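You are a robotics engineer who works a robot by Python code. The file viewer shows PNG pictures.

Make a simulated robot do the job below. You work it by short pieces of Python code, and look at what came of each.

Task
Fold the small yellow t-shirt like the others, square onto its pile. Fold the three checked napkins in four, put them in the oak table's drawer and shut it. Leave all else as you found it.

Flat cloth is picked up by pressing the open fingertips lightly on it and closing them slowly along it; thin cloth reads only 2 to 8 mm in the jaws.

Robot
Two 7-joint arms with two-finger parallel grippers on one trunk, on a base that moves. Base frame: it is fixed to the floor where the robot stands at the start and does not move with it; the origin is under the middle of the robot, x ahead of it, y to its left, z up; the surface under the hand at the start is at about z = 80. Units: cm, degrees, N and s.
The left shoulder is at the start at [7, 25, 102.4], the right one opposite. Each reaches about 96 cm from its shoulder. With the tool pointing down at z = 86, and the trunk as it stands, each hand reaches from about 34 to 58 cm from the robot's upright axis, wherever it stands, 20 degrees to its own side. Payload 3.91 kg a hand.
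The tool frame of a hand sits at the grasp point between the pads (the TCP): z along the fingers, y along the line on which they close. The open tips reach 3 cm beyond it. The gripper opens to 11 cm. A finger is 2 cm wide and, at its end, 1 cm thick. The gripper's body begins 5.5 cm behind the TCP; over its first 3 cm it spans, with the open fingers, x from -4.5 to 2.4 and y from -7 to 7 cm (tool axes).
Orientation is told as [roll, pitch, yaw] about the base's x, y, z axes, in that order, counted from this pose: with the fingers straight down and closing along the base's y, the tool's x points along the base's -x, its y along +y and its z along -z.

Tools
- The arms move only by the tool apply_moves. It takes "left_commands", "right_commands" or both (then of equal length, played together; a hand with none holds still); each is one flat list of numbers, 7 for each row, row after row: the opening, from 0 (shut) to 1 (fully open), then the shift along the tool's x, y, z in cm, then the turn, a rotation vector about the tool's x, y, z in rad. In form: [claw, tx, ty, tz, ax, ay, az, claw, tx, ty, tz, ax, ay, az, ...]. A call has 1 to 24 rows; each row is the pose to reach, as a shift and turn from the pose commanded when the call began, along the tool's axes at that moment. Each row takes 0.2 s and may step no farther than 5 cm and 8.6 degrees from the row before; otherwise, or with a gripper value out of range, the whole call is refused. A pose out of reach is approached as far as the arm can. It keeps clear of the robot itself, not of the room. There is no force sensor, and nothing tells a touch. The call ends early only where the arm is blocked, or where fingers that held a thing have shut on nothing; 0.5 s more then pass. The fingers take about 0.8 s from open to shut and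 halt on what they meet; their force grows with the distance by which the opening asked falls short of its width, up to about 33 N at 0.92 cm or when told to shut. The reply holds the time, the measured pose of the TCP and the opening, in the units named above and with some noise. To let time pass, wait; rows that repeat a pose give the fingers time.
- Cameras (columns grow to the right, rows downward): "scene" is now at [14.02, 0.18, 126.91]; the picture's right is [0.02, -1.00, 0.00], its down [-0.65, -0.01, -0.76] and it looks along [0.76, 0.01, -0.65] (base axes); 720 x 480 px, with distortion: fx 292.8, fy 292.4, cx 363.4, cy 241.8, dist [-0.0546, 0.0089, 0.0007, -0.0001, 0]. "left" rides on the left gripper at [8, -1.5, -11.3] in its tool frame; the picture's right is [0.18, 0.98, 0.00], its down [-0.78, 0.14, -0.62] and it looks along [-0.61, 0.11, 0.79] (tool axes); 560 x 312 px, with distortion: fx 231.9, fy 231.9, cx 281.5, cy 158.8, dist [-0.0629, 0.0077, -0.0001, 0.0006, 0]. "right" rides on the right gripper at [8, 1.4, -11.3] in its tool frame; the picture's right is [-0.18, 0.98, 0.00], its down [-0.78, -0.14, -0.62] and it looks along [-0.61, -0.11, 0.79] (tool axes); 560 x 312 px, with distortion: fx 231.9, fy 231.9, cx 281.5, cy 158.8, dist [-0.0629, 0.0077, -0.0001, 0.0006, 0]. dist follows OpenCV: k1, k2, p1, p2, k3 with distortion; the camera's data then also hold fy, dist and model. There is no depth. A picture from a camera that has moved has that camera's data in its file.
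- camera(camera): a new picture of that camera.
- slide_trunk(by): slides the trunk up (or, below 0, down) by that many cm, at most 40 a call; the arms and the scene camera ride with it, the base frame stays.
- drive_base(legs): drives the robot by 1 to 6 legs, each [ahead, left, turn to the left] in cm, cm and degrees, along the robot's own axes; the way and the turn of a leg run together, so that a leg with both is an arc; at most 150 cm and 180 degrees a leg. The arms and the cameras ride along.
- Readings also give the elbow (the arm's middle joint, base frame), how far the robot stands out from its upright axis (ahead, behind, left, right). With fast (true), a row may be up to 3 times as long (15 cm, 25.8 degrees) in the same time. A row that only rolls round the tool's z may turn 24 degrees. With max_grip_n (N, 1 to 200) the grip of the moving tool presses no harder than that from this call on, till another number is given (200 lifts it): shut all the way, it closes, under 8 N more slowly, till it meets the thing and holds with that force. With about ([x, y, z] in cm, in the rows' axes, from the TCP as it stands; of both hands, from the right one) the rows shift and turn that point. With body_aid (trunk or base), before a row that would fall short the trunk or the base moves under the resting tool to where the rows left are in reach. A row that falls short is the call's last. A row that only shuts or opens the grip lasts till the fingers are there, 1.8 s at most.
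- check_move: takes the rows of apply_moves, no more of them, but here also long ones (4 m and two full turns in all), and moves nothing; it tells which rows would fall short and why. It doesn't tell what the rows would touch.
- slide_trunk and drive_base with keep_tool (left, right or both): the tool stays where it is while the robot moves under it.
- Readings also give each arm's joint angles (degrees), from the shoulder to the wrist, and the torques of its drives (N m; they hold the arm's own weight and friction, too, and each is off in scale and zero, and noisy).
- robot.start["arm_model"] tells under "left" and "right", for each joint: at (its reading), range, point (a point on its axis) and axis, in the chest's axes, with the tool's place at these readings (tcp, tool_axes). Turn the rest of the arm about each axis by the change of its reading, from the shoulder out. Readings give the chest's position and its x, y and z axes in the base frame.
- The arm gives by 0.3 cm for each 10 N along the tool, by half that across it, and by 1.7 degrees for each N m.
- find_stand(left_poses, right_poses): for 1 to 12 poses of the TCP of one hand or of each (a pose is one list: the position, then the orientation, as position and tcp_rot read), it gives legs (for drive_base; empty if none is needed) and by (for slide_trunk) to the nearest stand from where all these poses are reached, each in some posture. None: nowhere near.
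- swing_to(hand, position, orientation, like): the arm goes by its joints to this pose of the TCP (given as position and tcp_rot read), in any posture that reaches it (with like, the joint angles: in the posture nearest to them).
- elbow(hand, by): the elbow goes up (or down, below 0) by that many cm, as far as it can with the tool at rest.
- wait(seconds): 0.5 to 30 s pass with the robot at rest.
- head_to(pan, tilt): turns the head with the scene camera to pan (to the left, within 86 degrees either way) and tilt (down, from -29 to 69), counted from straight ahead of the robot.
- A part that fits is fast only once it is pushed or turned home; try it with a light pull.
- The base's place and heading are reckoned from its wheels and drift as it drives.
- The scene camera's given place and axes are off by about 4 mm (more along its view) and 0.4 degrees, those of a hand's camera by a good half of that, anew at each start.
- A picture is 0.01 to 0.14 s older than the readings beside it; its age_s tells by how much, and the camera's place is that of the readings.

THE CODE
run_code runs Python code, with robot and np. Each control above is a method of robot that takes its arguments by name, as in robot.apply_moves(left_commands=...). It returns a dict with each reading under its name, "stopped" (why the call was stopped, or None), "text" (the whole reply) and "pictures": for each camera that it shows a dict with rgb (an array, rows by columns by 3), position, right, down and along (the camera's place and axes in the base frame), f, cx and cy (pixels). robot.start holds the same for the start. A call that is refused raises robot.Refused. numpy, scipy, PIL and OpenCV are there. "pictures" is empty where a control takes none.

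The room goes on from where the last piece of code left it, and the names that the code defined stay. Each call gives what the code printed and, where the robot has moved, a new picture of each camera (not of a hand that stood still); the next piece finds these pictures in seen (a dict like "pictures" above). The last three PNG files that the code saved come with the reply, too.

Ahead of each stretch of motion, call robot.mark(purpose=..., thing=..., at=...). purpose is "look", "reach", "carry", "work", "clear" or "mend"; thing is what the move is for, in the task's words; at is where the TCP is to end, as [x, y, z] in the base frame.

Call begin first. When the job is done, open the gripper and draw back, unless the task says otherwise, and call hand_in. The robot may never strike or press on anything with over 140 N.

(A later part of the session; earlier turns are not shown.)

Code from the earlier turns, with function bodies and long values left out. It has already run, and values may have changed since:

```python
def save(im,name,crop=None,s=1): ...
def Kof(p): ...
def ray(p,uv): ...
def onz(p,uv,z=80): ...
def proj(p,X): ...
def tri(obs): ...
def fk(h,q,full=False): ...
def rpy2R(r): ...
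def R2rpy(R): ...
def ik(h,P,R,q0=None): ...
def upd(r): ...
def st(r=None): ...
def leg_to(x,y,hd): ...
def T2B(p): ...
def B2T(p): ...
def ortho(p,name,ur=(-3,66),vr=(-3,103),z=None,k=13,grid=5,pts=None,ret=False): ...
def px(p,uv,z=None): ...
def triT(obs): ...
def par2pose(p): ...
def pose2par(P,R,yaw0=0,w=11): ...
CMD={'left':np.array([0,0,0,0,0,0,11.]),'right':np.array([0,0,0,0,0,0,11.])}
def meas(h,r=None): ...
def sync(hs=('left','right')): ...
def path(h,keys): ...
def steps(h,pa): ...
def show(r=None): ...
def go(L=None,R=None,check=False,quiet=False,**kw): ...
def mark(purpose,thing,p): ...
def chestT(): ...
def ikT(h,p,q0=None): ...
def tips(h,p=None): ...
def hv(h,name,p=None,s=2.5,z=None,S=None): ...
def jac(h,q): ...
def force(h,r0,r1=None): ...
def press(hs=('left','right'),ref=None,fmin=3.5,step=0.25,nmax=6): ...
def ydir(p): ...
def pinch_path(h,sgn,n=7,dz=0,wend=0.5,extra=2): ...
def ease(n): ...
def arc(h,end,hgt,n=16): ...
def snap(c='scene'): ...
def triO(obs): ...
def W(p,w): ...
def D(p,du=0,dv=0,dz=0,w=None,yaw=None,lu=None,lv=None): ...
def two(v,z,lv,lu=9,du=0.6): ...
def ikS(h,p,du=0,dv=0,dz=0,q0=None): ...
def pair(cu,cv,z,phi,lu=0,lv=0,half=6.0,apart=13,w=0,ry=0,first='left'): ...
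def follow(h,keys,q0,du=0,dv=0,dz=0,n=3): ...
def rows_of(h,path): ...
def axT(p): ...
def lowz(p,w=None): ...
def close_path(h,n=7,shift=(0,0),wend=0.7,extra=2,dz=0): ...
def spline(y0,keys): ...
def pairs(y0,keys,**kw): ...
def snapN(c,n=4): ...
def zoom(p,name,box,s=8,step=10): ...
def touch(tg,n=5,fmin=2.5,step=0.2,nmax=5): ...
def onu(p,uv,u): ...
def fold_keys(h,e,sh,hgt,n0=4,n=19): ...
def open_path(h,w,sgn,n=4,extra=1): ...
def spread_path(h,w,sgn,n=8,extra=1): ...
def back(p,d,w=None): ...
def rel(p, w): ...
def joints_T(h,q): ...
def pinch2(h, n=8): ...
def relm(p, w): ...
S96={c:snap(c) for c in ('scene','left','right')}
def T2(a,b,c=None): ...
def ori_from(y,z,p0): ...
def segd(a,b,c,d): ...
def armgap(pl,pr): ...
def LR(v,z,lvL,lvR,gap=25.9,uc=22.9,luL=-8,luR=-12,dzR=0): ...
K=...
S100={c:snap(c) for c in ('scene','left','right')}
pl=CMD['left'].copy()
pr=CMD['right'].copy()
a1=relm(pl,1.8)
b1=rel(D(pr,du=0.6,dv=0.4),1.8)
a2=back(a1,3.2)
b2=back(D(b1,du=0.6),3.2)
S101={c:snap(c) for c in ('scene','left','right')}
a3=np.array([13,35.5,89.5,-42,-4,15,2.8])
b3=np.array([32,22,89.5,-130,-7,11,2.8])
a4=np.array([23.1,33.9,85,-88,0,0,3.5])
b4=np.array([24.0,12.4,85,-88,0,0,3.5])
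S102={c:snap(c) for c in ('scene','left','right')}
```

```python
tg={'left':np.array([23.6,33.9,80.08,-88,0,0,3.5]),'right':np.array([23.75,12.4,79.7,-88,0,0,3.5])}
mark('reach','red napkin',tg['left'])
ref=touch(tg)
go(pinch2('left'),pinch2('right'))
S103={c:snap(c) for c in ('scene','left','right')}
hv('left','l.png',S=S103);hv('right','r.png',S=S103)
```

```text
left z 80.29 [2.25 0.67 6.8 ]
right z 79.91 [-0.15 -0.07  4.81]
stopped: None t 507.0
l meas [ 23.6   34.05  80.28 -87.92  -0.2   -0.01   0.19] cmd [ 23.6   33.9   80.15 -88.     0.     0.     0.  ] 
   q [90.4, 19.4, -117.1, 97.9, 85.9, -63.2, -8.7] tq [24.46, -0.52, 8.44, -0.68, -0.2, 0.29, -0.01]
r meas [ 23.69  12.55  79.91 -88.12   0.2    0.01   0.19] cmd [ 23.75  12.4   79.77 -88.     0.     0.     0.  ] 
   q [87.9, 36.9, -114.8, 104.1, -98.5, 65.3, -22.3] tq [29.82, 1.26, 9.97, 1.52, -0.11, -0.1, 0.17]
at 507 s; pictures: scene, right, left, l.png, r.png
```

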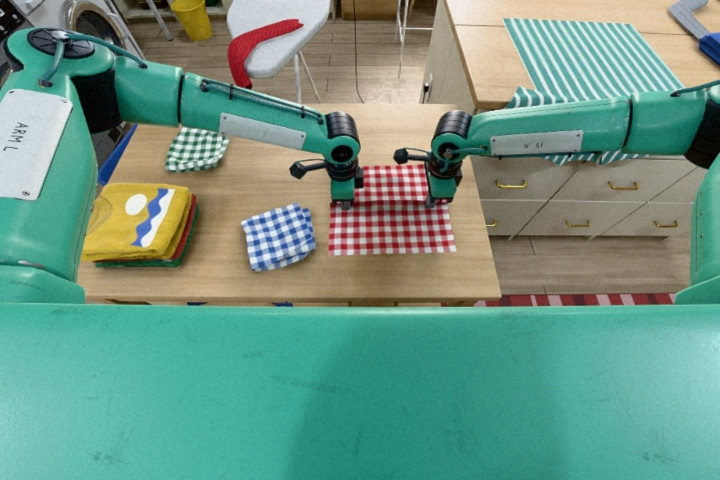

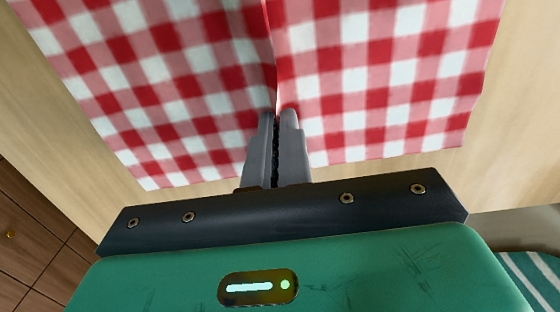

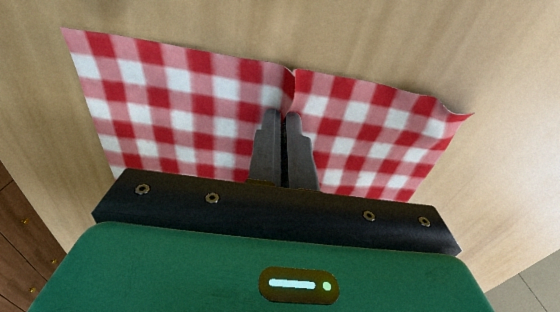

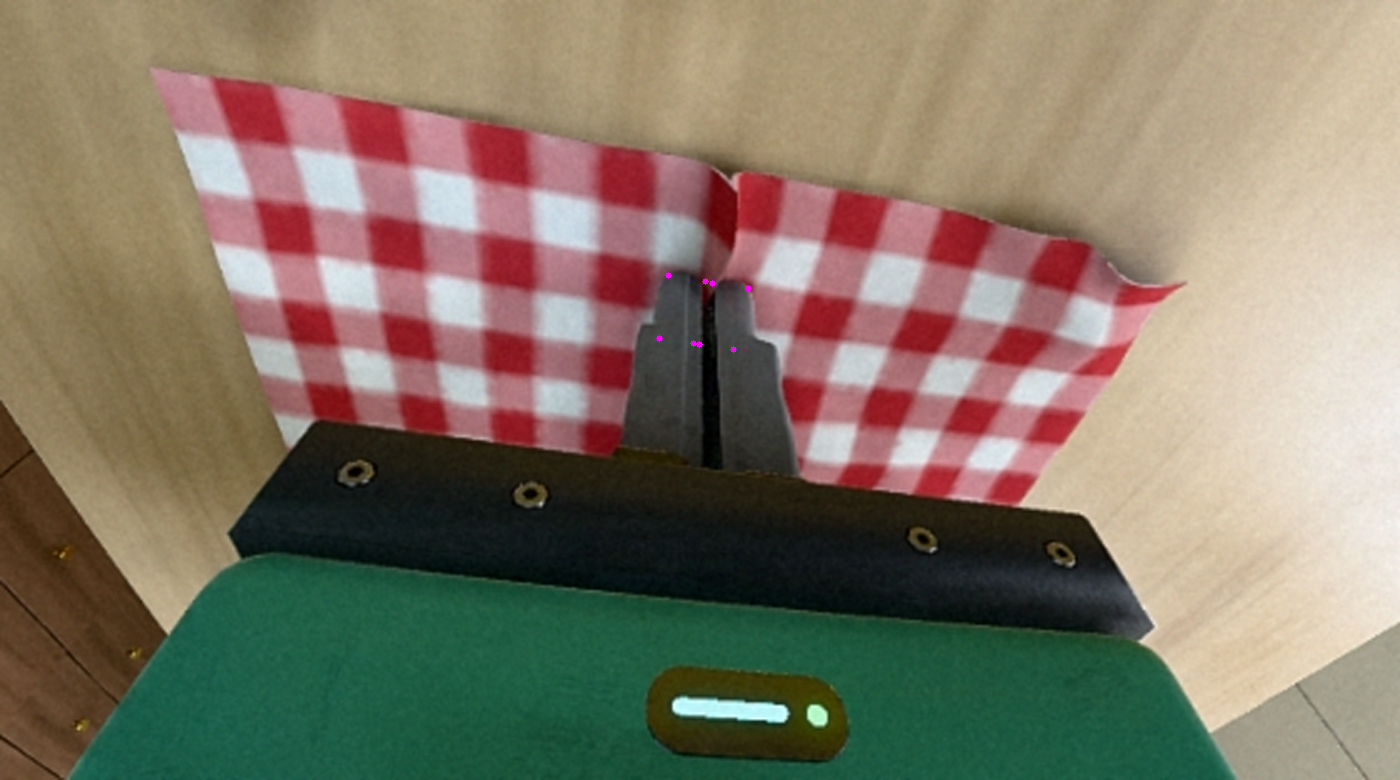

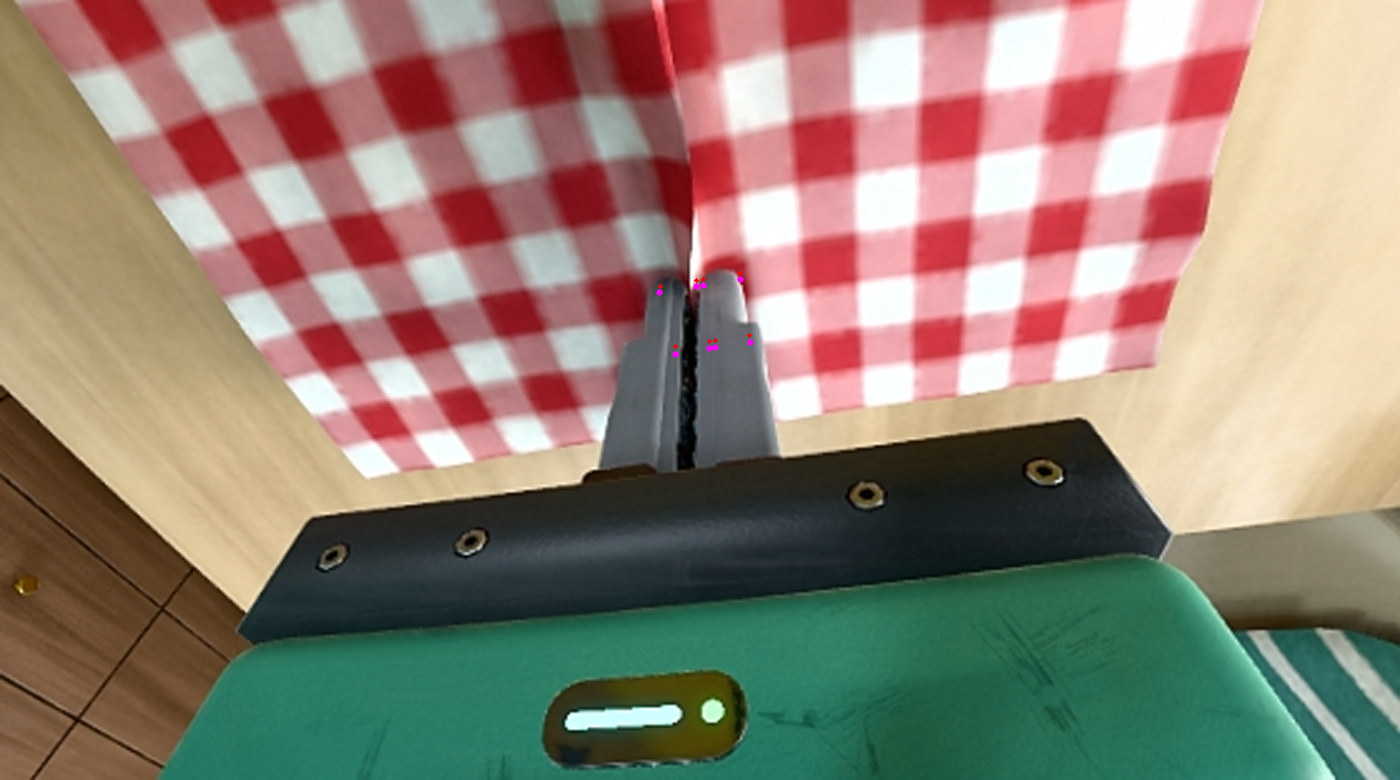

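```python
pl=CMD['left'].copy();pr=CMD['right'].copy()
def two(u,z,lu,dzR=-0.25,yaw=-90,g=0.0): return np.array([u,33.9+g,z,yaw,lu,0,0]),np.array([u,12.4-g,z+dzR,yaw,lu,0,0])
K=[(4,two(24.2,86,-3,yaw=-88.5)),(8,two(27.5,93,-9,yaw=-89.5,g=0.1)),(12,two(33.0,96.8,-15,g=0.15))]
mark('work','red napkin',K[-1][1][0])
go([(i,k[0]) for i,k in K],[(i,k[1]) for i,k in K])
S104={c:snap(c) for c in ('scene','left','right')}
hv('left','l.png',S=S104);hv('right','r.png',S=S104);zoom(S104['scene'],'z1.png',(310,90,480,220),s=6)
```

```text
stopped: None t 510.0
l meas [ 32.96  34.2   96.79 -89.91 -15.3    0.08   0.19] cmd [ 33.    34.05  96.8  -90.   -15.     0.     0.  ] 
   q [103.9, 21.5, -110.5, 97.2, 85.6, -69.1, -13.3] tq [27.23, -1.06, 10.58, -2.3, -0.51, 0.27, 0.04]
r meas [ 32.91  12.46  96.58 -90.13 -14.9   -0.07   0.19] cmd [ 33.    12.25  96.55 -90.   -15.     0.     0.  ] 
   q [101.8, 38.5, -108.3, 103.9, -97.9, 70.9, -22.5] tq [30.95, -0.42, 11.98, -0.24, -0.31, -0.27, 0.29]
at 510 s; pictures: scene, right, left, l.png, r.png, z1.png
```

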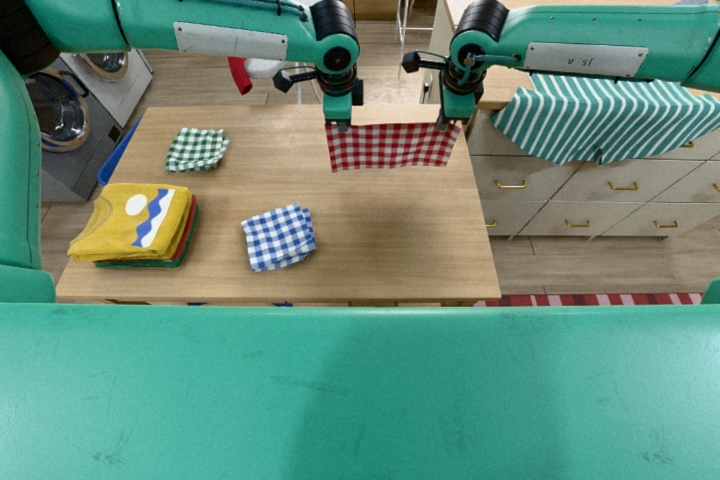

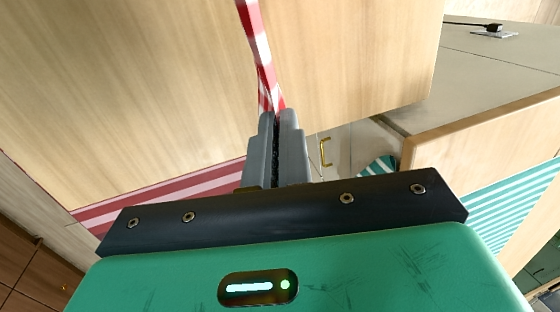

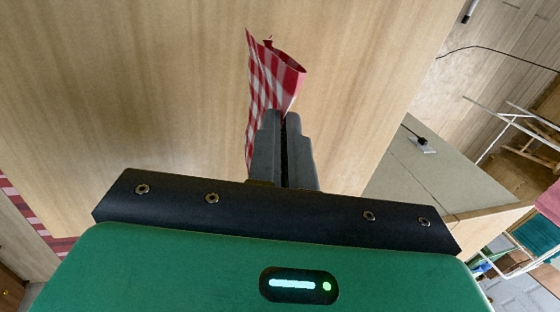

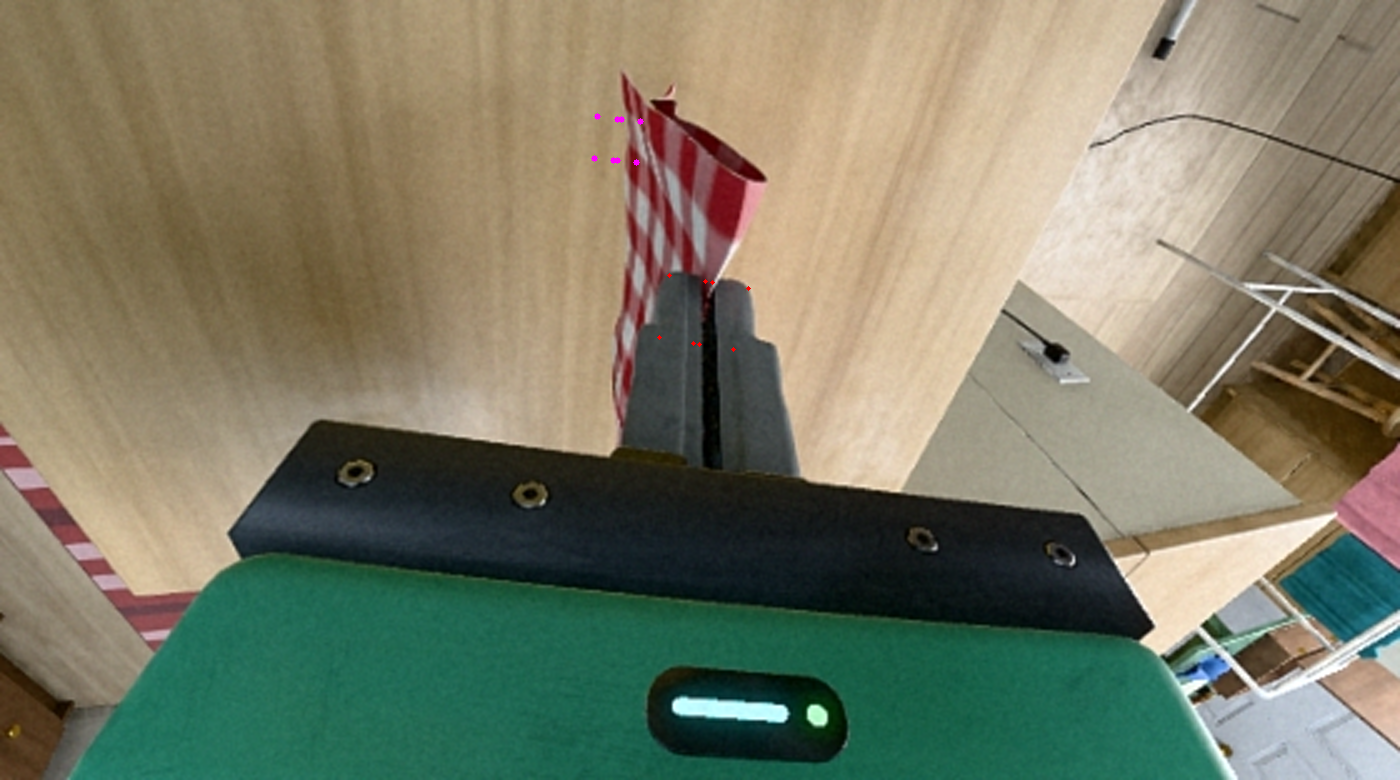

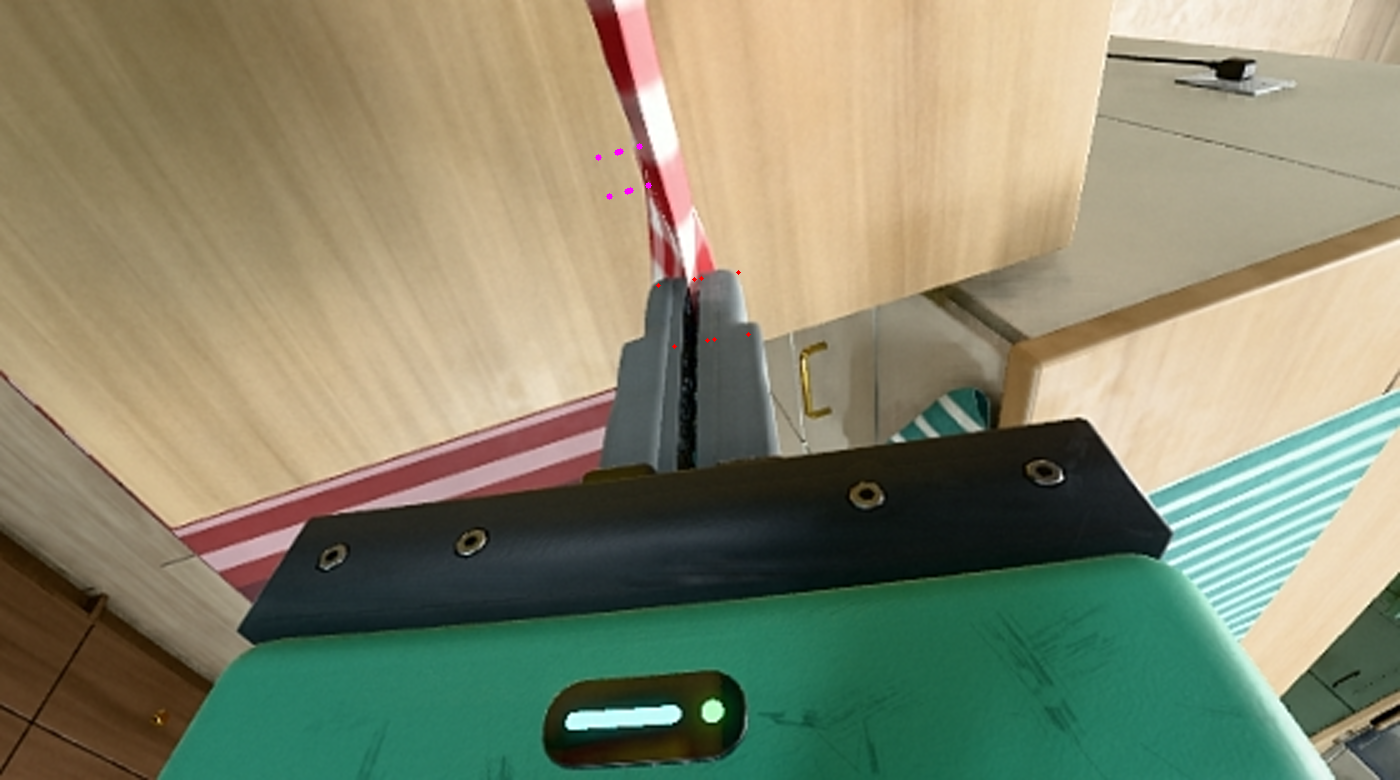

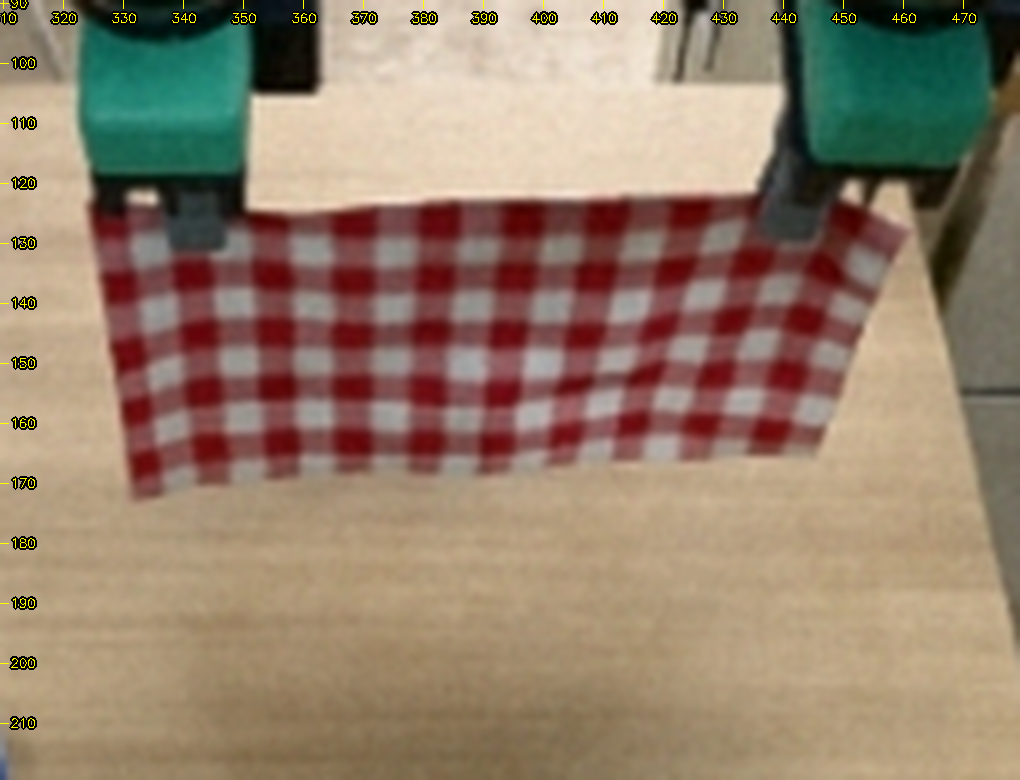

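```python
K=[(4,two(30.5,93,-22,g=0.15)),(9,two(22.5,86.8,-33,g=0.15)),(15,two(15,81.4,-40,g=0.15))]
go([(i,k[0]) for i,k in K],[(i,k[1]) for i,k in K],check=True)
mark('work','red napkin',K[-1][1][0])
go([(i,k[0]) for i,k in K],[(i,k[1]) for i,k in K])
S105={c:snap(c) for c in ('scene','left','right')}
hv('left','l.png',S=S105);hv('right','r.png',S=S105);ortho(S105['scene'],'o.png',ur=(0,45),vr=(-3,60),k=18)
```

```text
{'left': array([2.4, 2.4]), 'right': array([2.4, 2.4])} every row is in reach
stopped: None t 514.4
l meas [ 15.03  34.16  81.34 -90.05 -39.9    0.25   0.19] cmd [ 15.    34.05  81.4  -90.   -40.     0.     0.  ] 
   q [86.9, 14.1, -128.6, 126.9, 27.6, -85.8, 40.9] tq [20.62, -0.68, 7.07, 2.32, -0.59, -0.37, -0.02]
r meas [ 14.91  12.42  81.14 -89.82 -39.7   -0.12   0.19] cmd [ 15.    12.25  81.15 -90.   -40.     0.     0.  ] 
   q [94.3, 29.6, -142.8, 134.9, -164.4, 77.1, 42.2] tq [25.53, 0.38, 6.36, 3.6, -0.54, 0.58, 0.24]
at 514 s; pictures: scene, right, left, l.png, r.png, o.png
```

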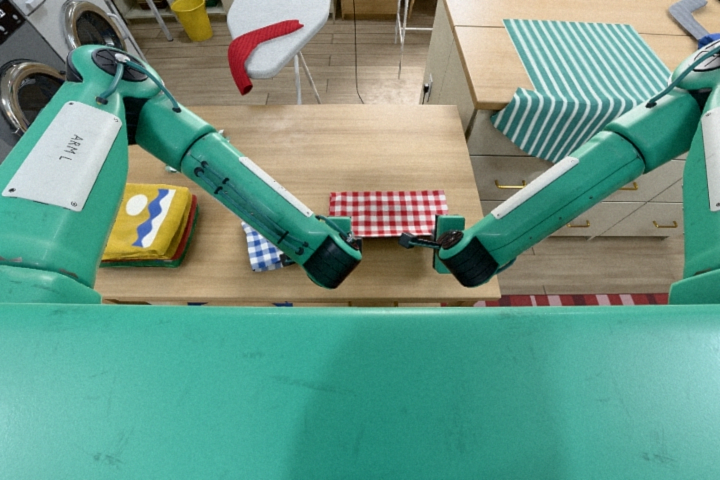

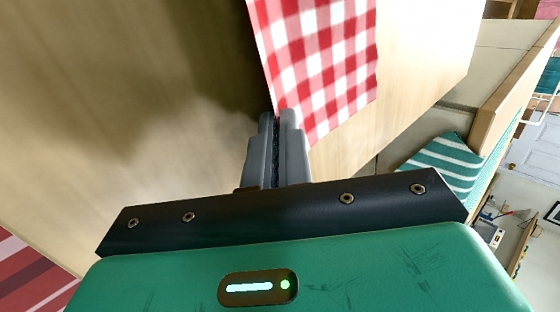

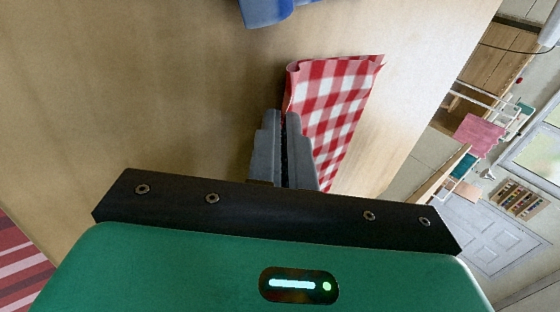

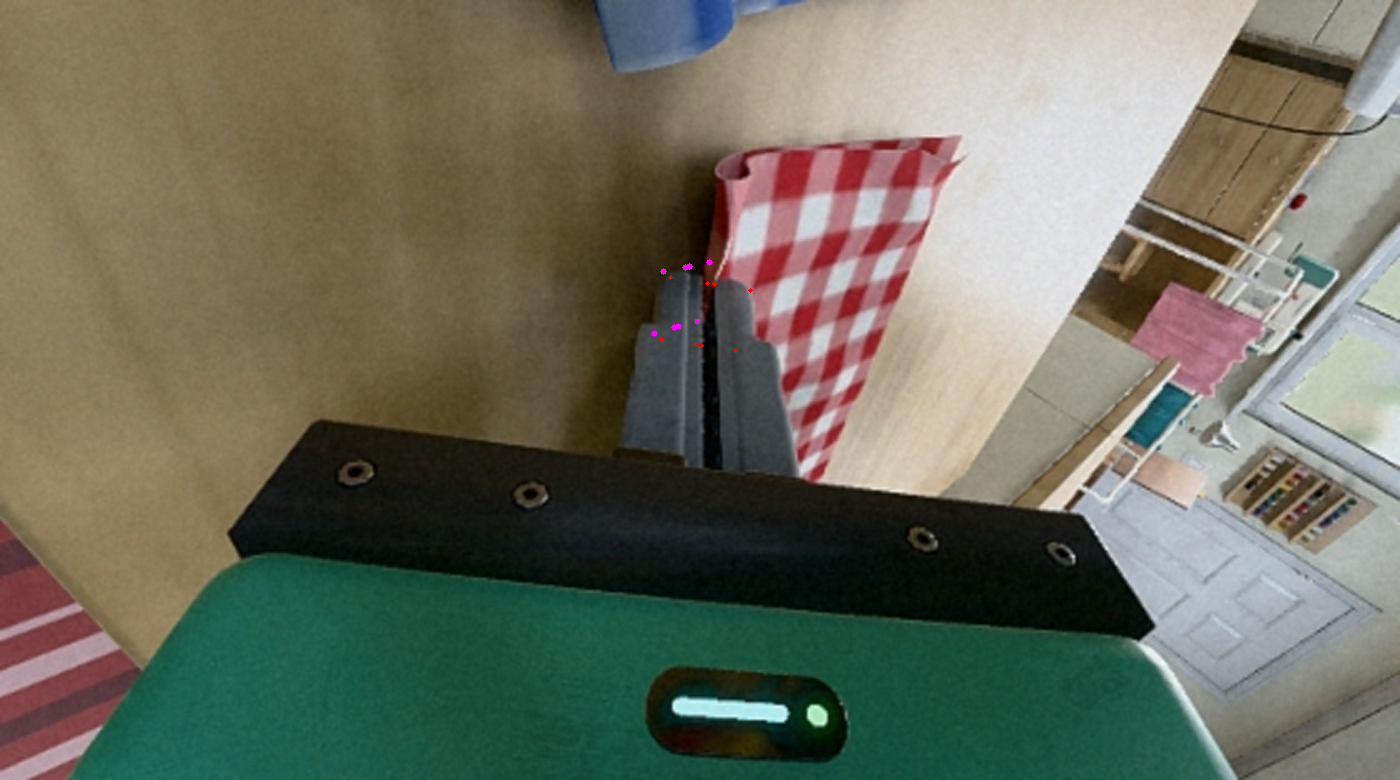

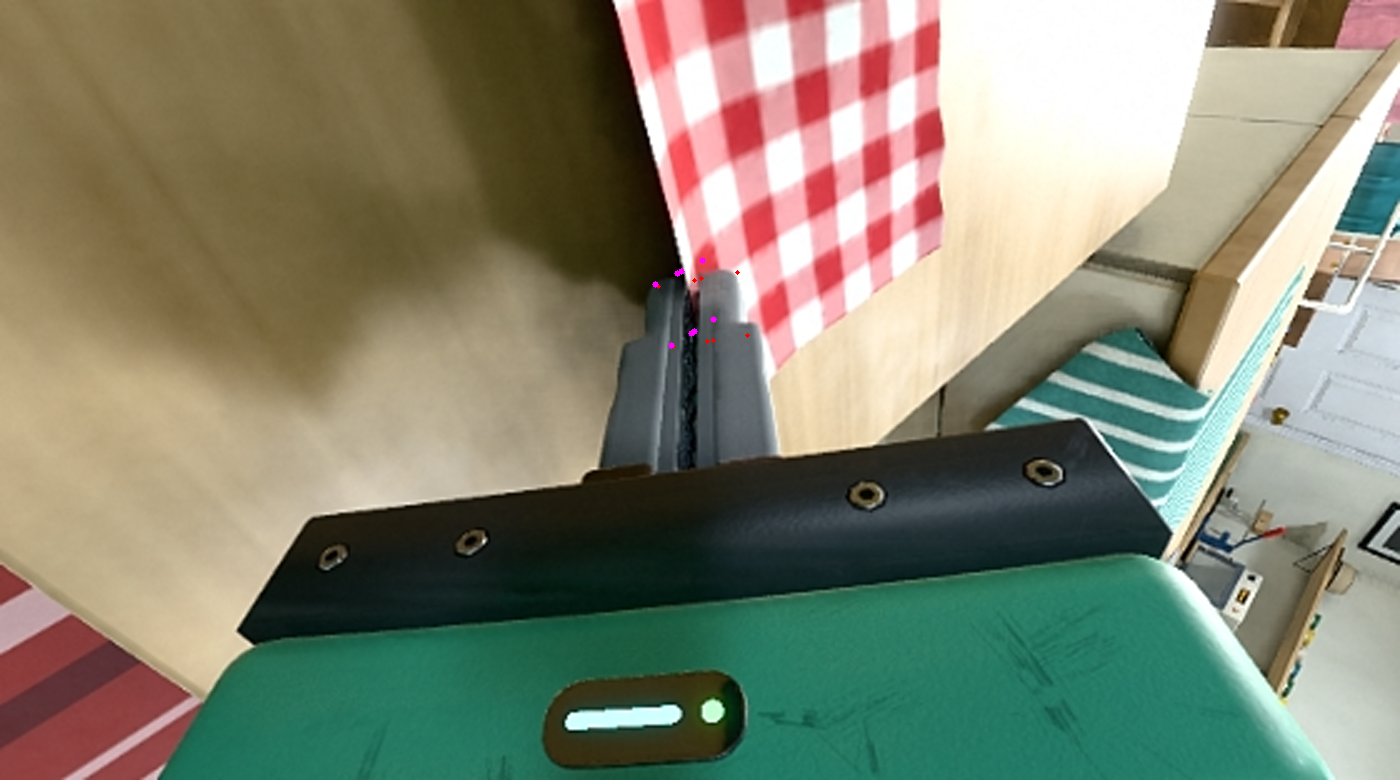

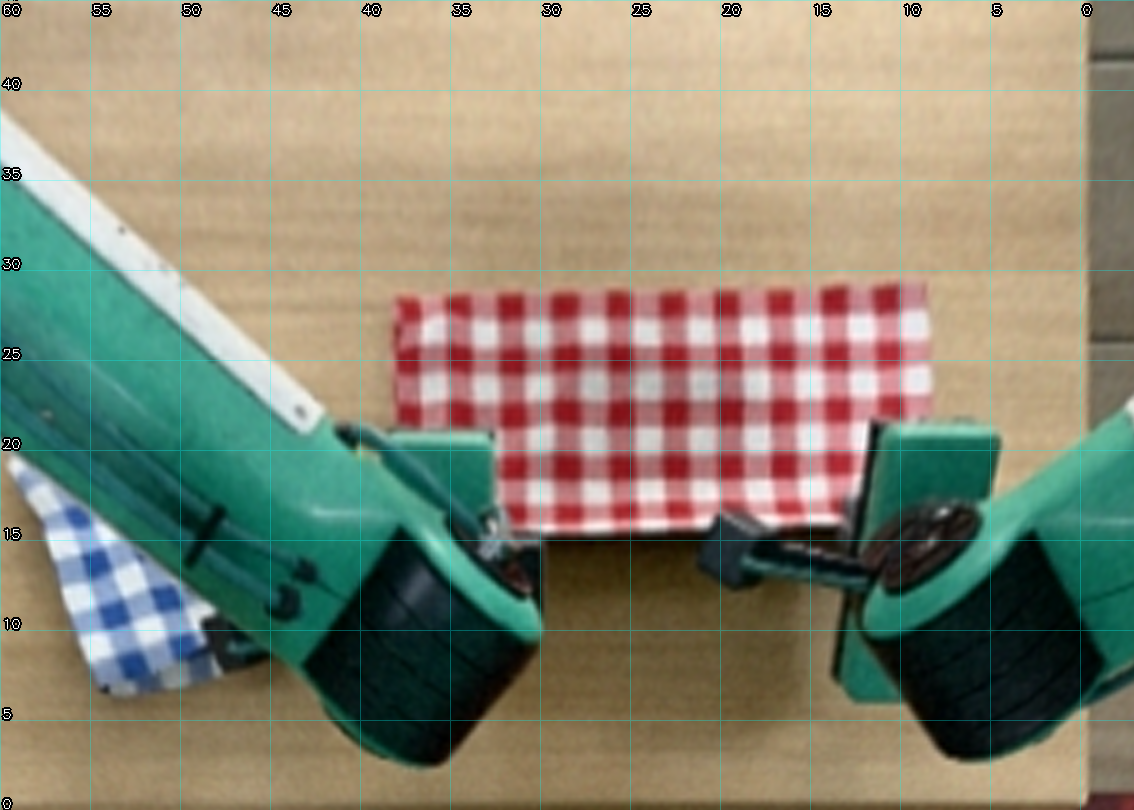

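```python
ortho(S104['scene'],'o.png',ur=(0,62),vr=(35,100),k=15,z=81.3)
ortho(S96['right'],'o2.png',ur=(25,62),vr=(58,98),k=24,z=81.3)
for p in ([43,86.5,82,0,-30,25,4],[43,86.5,82,0,-35,30,4],[43,86.5,82,0,-20,30,4],[43,86.5,82,0,-10,30,4],[41,86.5,82,0,-25,28,4]):
    print(p,ikT('left',np.array(p,float)))
for p in ([21,23.3,85,0,0,0,5.6],[21,23.3,80,0,0,0,5.6],[17,30,95,0,0,-8,0],[17,14,81.5,0,0,-33,0],[17,14,81.5,0,-10,-33,0]):
    print(p,ikT('right',np.array(p,float)))
print(robot.start['arm_model']['right']['range'])
```

```text
[43, 86.5, 82, 0, -30, 25, 4] (array([  92.,   50., -145.,   47.,    3.,   44.,  128.]), 0.0)
[43, 86.5, 82, 0, -35, 30, 4] (array([  90.,   51., -145.,   46.,   15.,   46.,  118.]), 0.0)
[43, 86.5, 82, 0, -20, 30, 4] (array([ 63.,  46., -57.,  28., 107., -75., -31.]), 0.0)
[43, 86.5, 82, 0, -10, 30, 4] (array([ 71.,  36., -59.,   6.,  99., -85., -36.]), 1.1)
[41, 86.5, 82, 0, -25, 28, 4] (array([  92.,   51., -145.,   46.,    1.,   51.,  131.]), 0.0)
[21, 23.3, 85, 0, 0, 0, 5.6] (array([  91.,   25., -111.,  106.,  -95.,   70.,  -98.]), 0.0)
[21, 23.3, 80, 0, 0, 0, 5.6] (array([  89.,   23., -115.,  103.,  -97.,   65.,  -98.]), 0.0)
[17, 30, 95, 0, 0, -8, 0] (array([ 94.,  23., -98., 112., -89.,  74., -91.]), 0.0)
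[17, 14, 81.5, 0, 0, -33, 0] (array([  79.,   56., -108.,  115.,  -87.,   40., -130.]), 0.0)
[17, 14, 81.5, 0, -10, -33, 0] (array([ 105.,   46., -145.,  121., -114.,   13.,  -96.]), 0.0)
[[-66.0, 170.0], [-23.0, 147.0], [-147.0, 147.0], [2.0, 144.0], [-164.0, 164.0], [-115.0, 115.0], [-172.0, 172.0]]
at 514 s; pictures: o.png, o2.png
```

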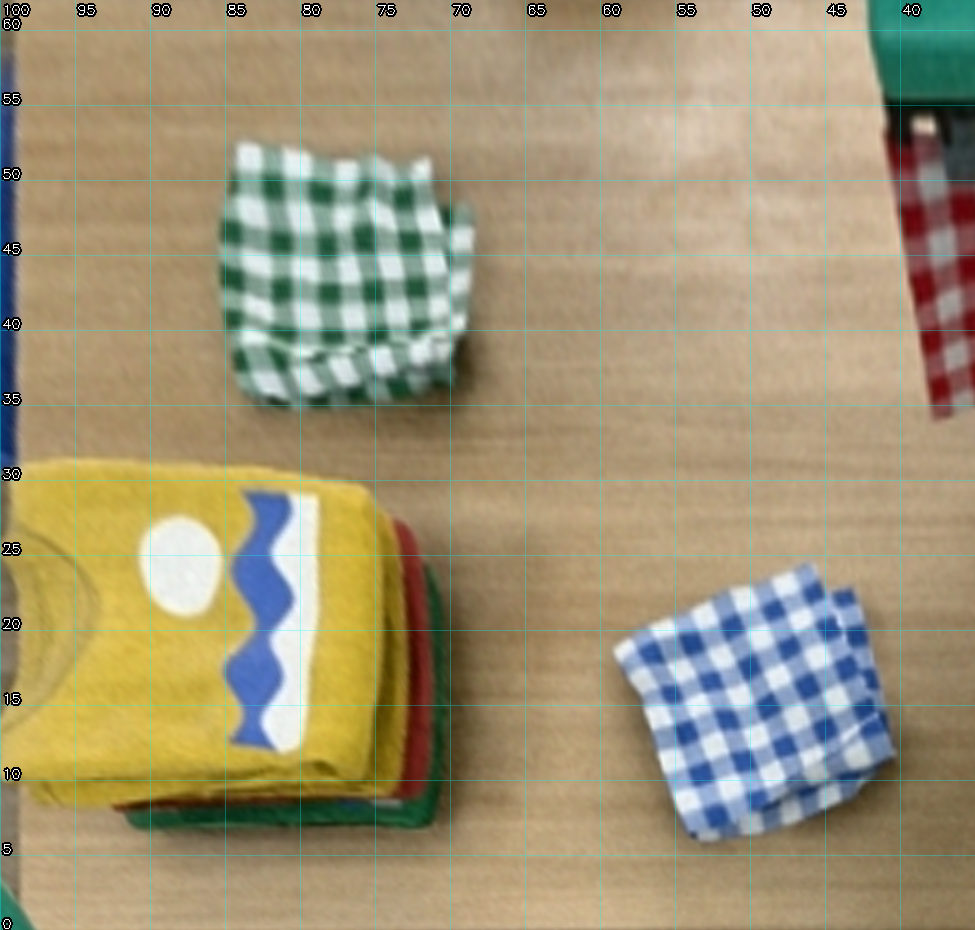

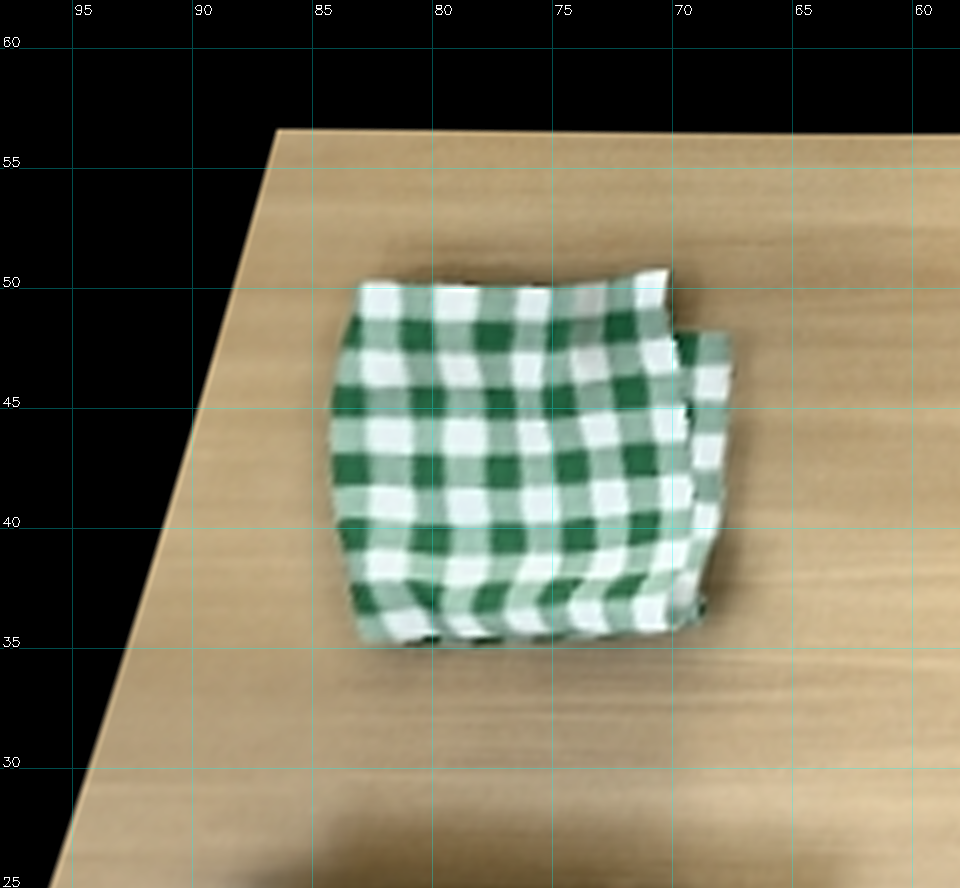

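```python
pl=CMD['left'].copy();pr=CMD['right'].copy()
a1=rel(pl,1.8);b1=rel(pr,1.8);a2=back(a1,2.8);b2=back(b1,2.8)
a3=np.array([16,38,91,-95,-30,3,2.5]);b3=np.array([15.5,14,89.5,-72,-27,0,3])
a4=np.array([30,62,99,-150,-22,14,4]);b4=np.array([21,23.3,86,0,0,0,5.6])
KL=[(3,a1),(6,a2),(10,a3),(21,a4)];KR=[(3,b1),(6,b2),(10,b3),(21,b4)]
go(KL,KR,check=True)
PL=path('left',KL);PR=path('right',KR)
print([armgap(PL[i],PR[i])[0][0] for i in range(5,21,2)])
```

```text
{'left': array([3.7, 6.8]), 'right': array([2.1, 9.3])} every row is in reach
[np.float64(21.8), np.float64(22.4), np.float64(24.0), np.float64(26.5), np.float64(30.0), np.float64(33.4), np.float64(34.9), np.float64(34.9)]
at 514 s; pictures: scene
```

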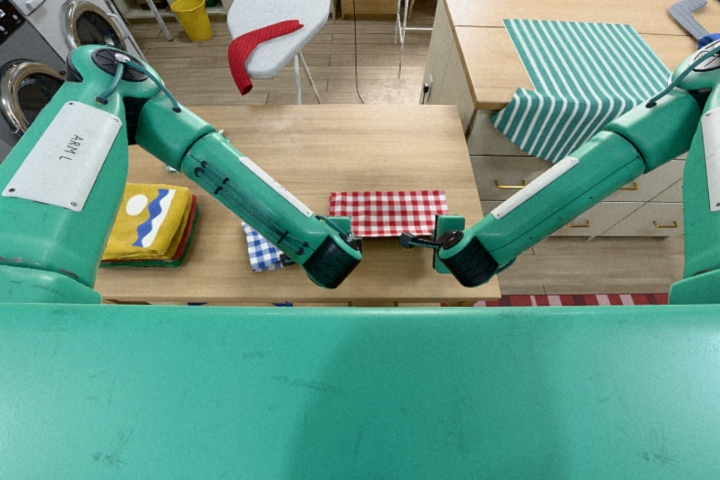

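```python
for yaw in (0,-180):
    for p in ([43,84.5,81.5,yaw,-22,26,4],[43,84.5,81.5,yaw,-28,24,4],[40,80,98,yaw,-20,10,0]):
        print(p,ikT('left',np.array(p,float)))
    for p in ([-9,35,72,yaw,0,25,0],[-9,22,86,yaw,0,5,0],[13,57,81.5,yaw-20 if yaw else 20,-15,28,4]):
        print(p,ikS('left',np.array(p,float),du=-27))
```

```text
[43, 84.5, 81.5, 0, -22, 26, 4] (array([ 60.,  51., -63.,  42., 108., -65., -22.]), 0.0)
[43, 84.5, 81.5, 0, -28, 24, 4] (array([  94.,   50., -145.,   51.,   -1.,   42.,  133.]), 0.0)
[40, 80, 98, 0, -20, 10, 0] (array([ 90.,  64., -92.,  76.,  97., -67.,  11.]), 0.0)
[-9, 35, 72, 0, 0, 25, 0] (array([  66.,   37., -102.,  104.,   73.,  -46.,   69.]), 0.0)
[-9, 22, 86, 0, 0, 5, 0] (array([ 76.,  12., -91., 100.,  75., -83.,  88.]), 0.0)
[13, 57, 81.5, 20, -15, 28, 4] (array([ 68.,  49., -84.,  78.,  99., -51.,  40.]), 0.0)
[43, 84.5, 81.5, -180, -22, 26, 4] (array([  90.,   47., -141.,   42.,   -6.,   52.,  -42.]), 0.0)
[43, 84.5, 81.5, -180, -28, 24, 4] (array([  92.,   51., -139.,   51.,   -9.,   42.,  -44.]), 0.0)
[40, 80, 98, -180, -20, 10, 0] (array([  88.,   64.,  -89.,   76.,   95.,  -68., -169.]), 0.0)
[-9, 35, 72, -180, 0, 25, 0] (array([  82.,   31., -124.,  104.,   79.,  -31., -105.]), 0.0)
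[-9, 22, 86, -180, 0, 5, 0] (array([  84.,   11., -101.,  100.,   82.,  -75.,  -90.]), 0.0)
[13, 57, 81.5, -200, -15, 28, 4] (array([ 102.,   37., -145.,   78.,  -22.,   27.,  -29.]), 0.0)
at 514 s; pictures: none, as the robot has not moved
```

```python
def campos(h,p):
    p=np.array(p,float);return p[:3]+axT(p)@np.array([8,-1.5 if h=='left' else 1.4,-14.3])
for p in ([43.5,84.5,81.5,0,-22,26,4],[43.5,84.5,81.5,0,-16,26,4],[43.5,84.5,81.5,0,-12,22,4],[43.5,84.5,81.5,-10,-18,26,4]):
    print(p,campos('left',p).round(1),ikT('left',np.array(p,float),q0=[70,50,-70,50,100,-65,0]),ikS('left',np.array(p,float),dz=-8,q0=[70,50,-70,50,100,-65,0]))
print(triT([(S96['scene'],(188.5,186)),(S96['right'],(89.5,149))]),triT([(S96['scene'],(109,183)),(S96['right'],(14,149))]))
zoom(S96['right'],'z3.png',(0,130,130,235),s=8);zoom(S104['scene'],'z1.png',(60,120,240,275),s=6)
```

```text
[43.5, 84.5, 81.5, 0, -22, 26, 4] [30.8 88.6 91.1] (array([ 62.,  50., -64.,  40., 109., -65., -23.]), 0.0) (array([ 67.,  55., -65.,  48., 107., -70., -16.]), 0.0)
[43.5, 84.5, 81.5, 0, -16, 26, 4] [31.9 88.8 92.3] (array([ 65.,  46., -66.,  31., 107., -73., -25.]), 0.0) (array([ 71.,  51., -67.,  41., 106., -77., -17.]), 0.0)
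[43.5, 84.5, 81.5, 0, -12, 22, 4] [32.7 88.1 93.4] (array([ 68.,  44., -69.,  30., 103., -75., -22.]), 0.0) (array([ 74.,  49., -70.,  39., 102., -79., -15.]), 0.0)
[43.5, 84.5, 81.5, -10, -18, 26, 4] [31.5 90.  91.3] (array([ 64.,  47., -65.,  35., 107., -70., -34.]), 0.0) (array([ 70.,  52., -66.,  43., 106., -75., -26.]), 0.0)
(array([24.09, 69.66, 88.15]), array([0.44, 0.44])) (array([24.42, 87.72, 88.56]), array([1.46, 1.46]))
at 514 s; pictures: z3.png, z1.png
```

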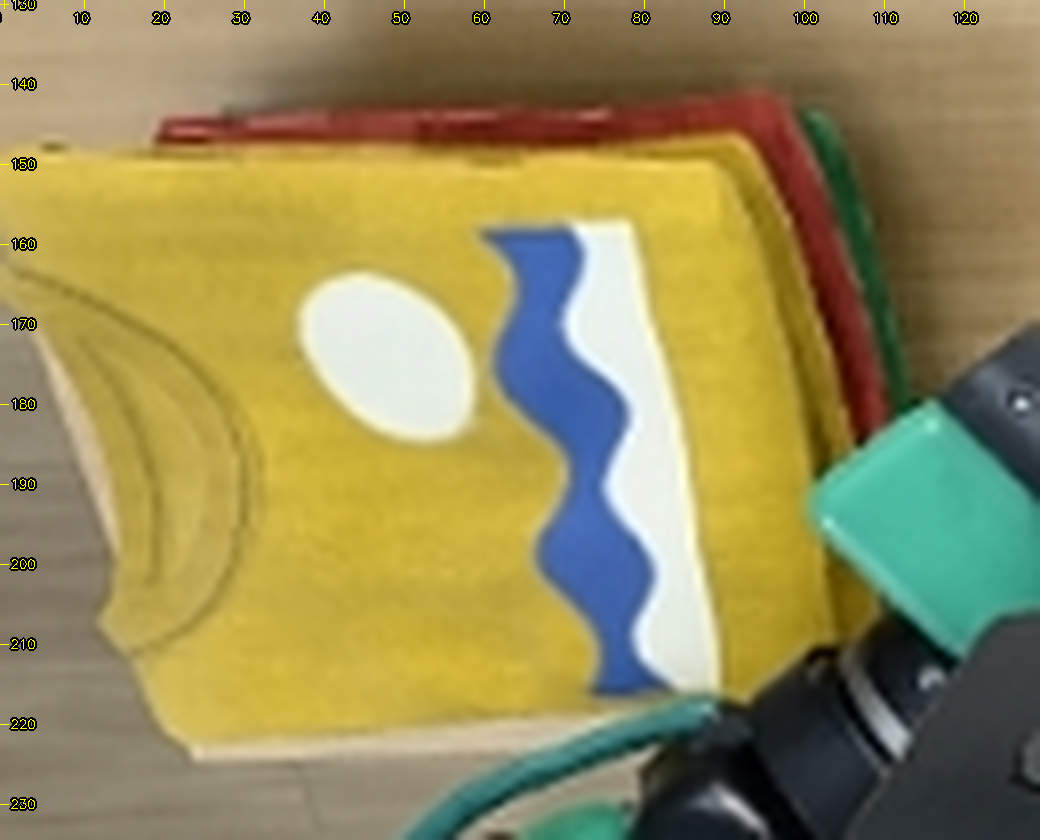

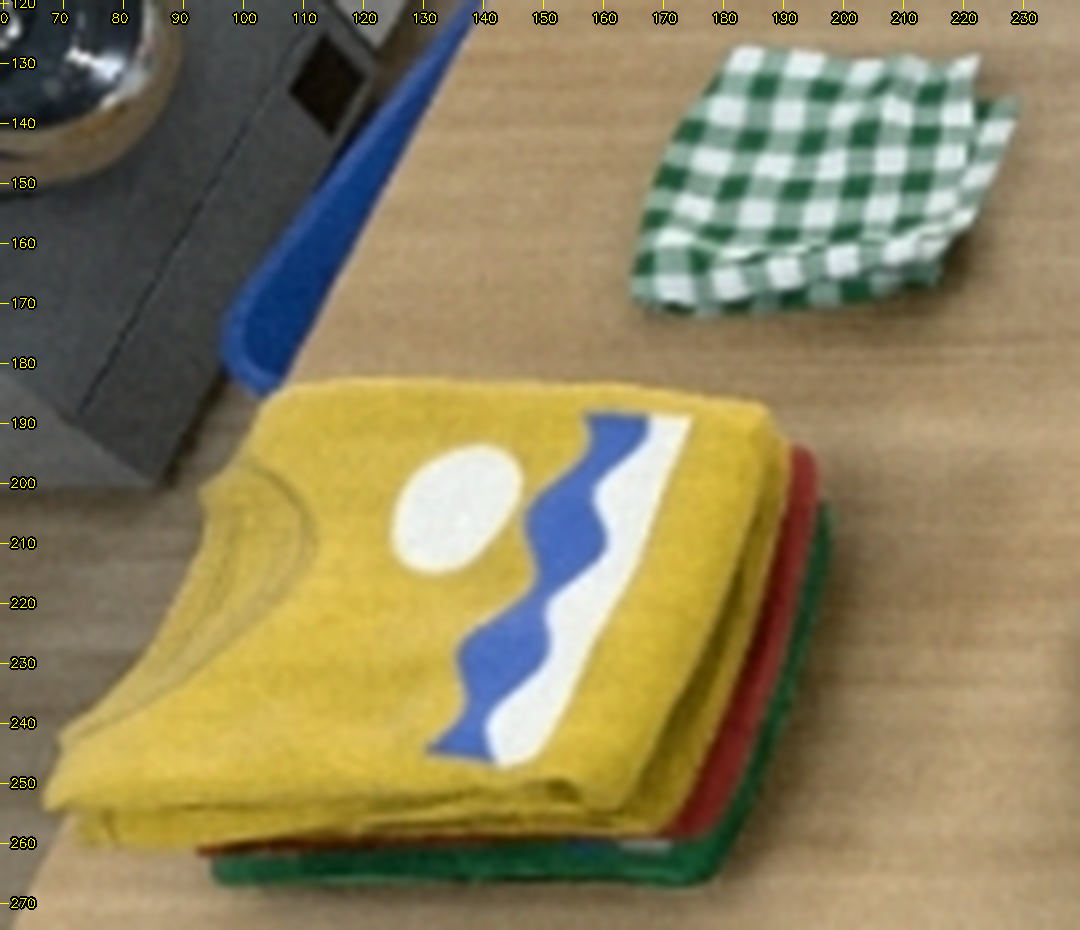

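```python
a3=np.array([16,38,91,-80,-30,3,2.5]);b3=np.array([15.5,14,89.5,-72,-27,0,3])
a35=np.array([27,58,101,-42,-22,10,3.5])
a4=np.array([39,80,99,-6,-18,20,4]);b4=np.array([21,23.3,86,0,0,0,5.6])
KL=[(3,a1),(6,a2),(10,a3),(17,a35),(24,a4)];KR=[(3,b1),(6,b2),(10,b3),(23,b4)]
go(KL,KR,check=True)
mark('clear','red napkin',b2)
go(KL,KR)
S106={c:snap(c) for c in ('scene','left','right')}
hv('left','l.png',S=S106);hv('right','r.png',S=S106);ortho(S106['scene'],'o.png',ur=(0,45),vr=(-3,60),k=18)
```

```text
{'left': array([4.9, 7.5]), 'right': array([2.1, 7.9])} every row is in reach
stopped: None t 520.5
l meas [ 39.01  80.15  99.01  -5.97 -18.15  20.22   4.06] cmd [ 39.  80.  99.  -6. -18.  20.   4.] 
   q [99.4, 65.0, -106.0, 72.8, 115.5, -64.1, -4.7] tq [21.13, -3.47, 10.51, -1.56, 0.2, 0.63, 0.17]
r meas [20.95 23.48 86.02 -0.12 -0.1   0.1   5.57] cmd [21.  23.3 86.   0.   0.   0.   5.6] 
   q [102.6, 20.3, -123.7, 106.9, -86.6, 58.8, -97.6] tq [31.19, 1.45, 10.01, 0.21, -0.08, -0.09, 0.34]
at 520 s; pictures: scene, right, left, l.png, r.png, o.png
```

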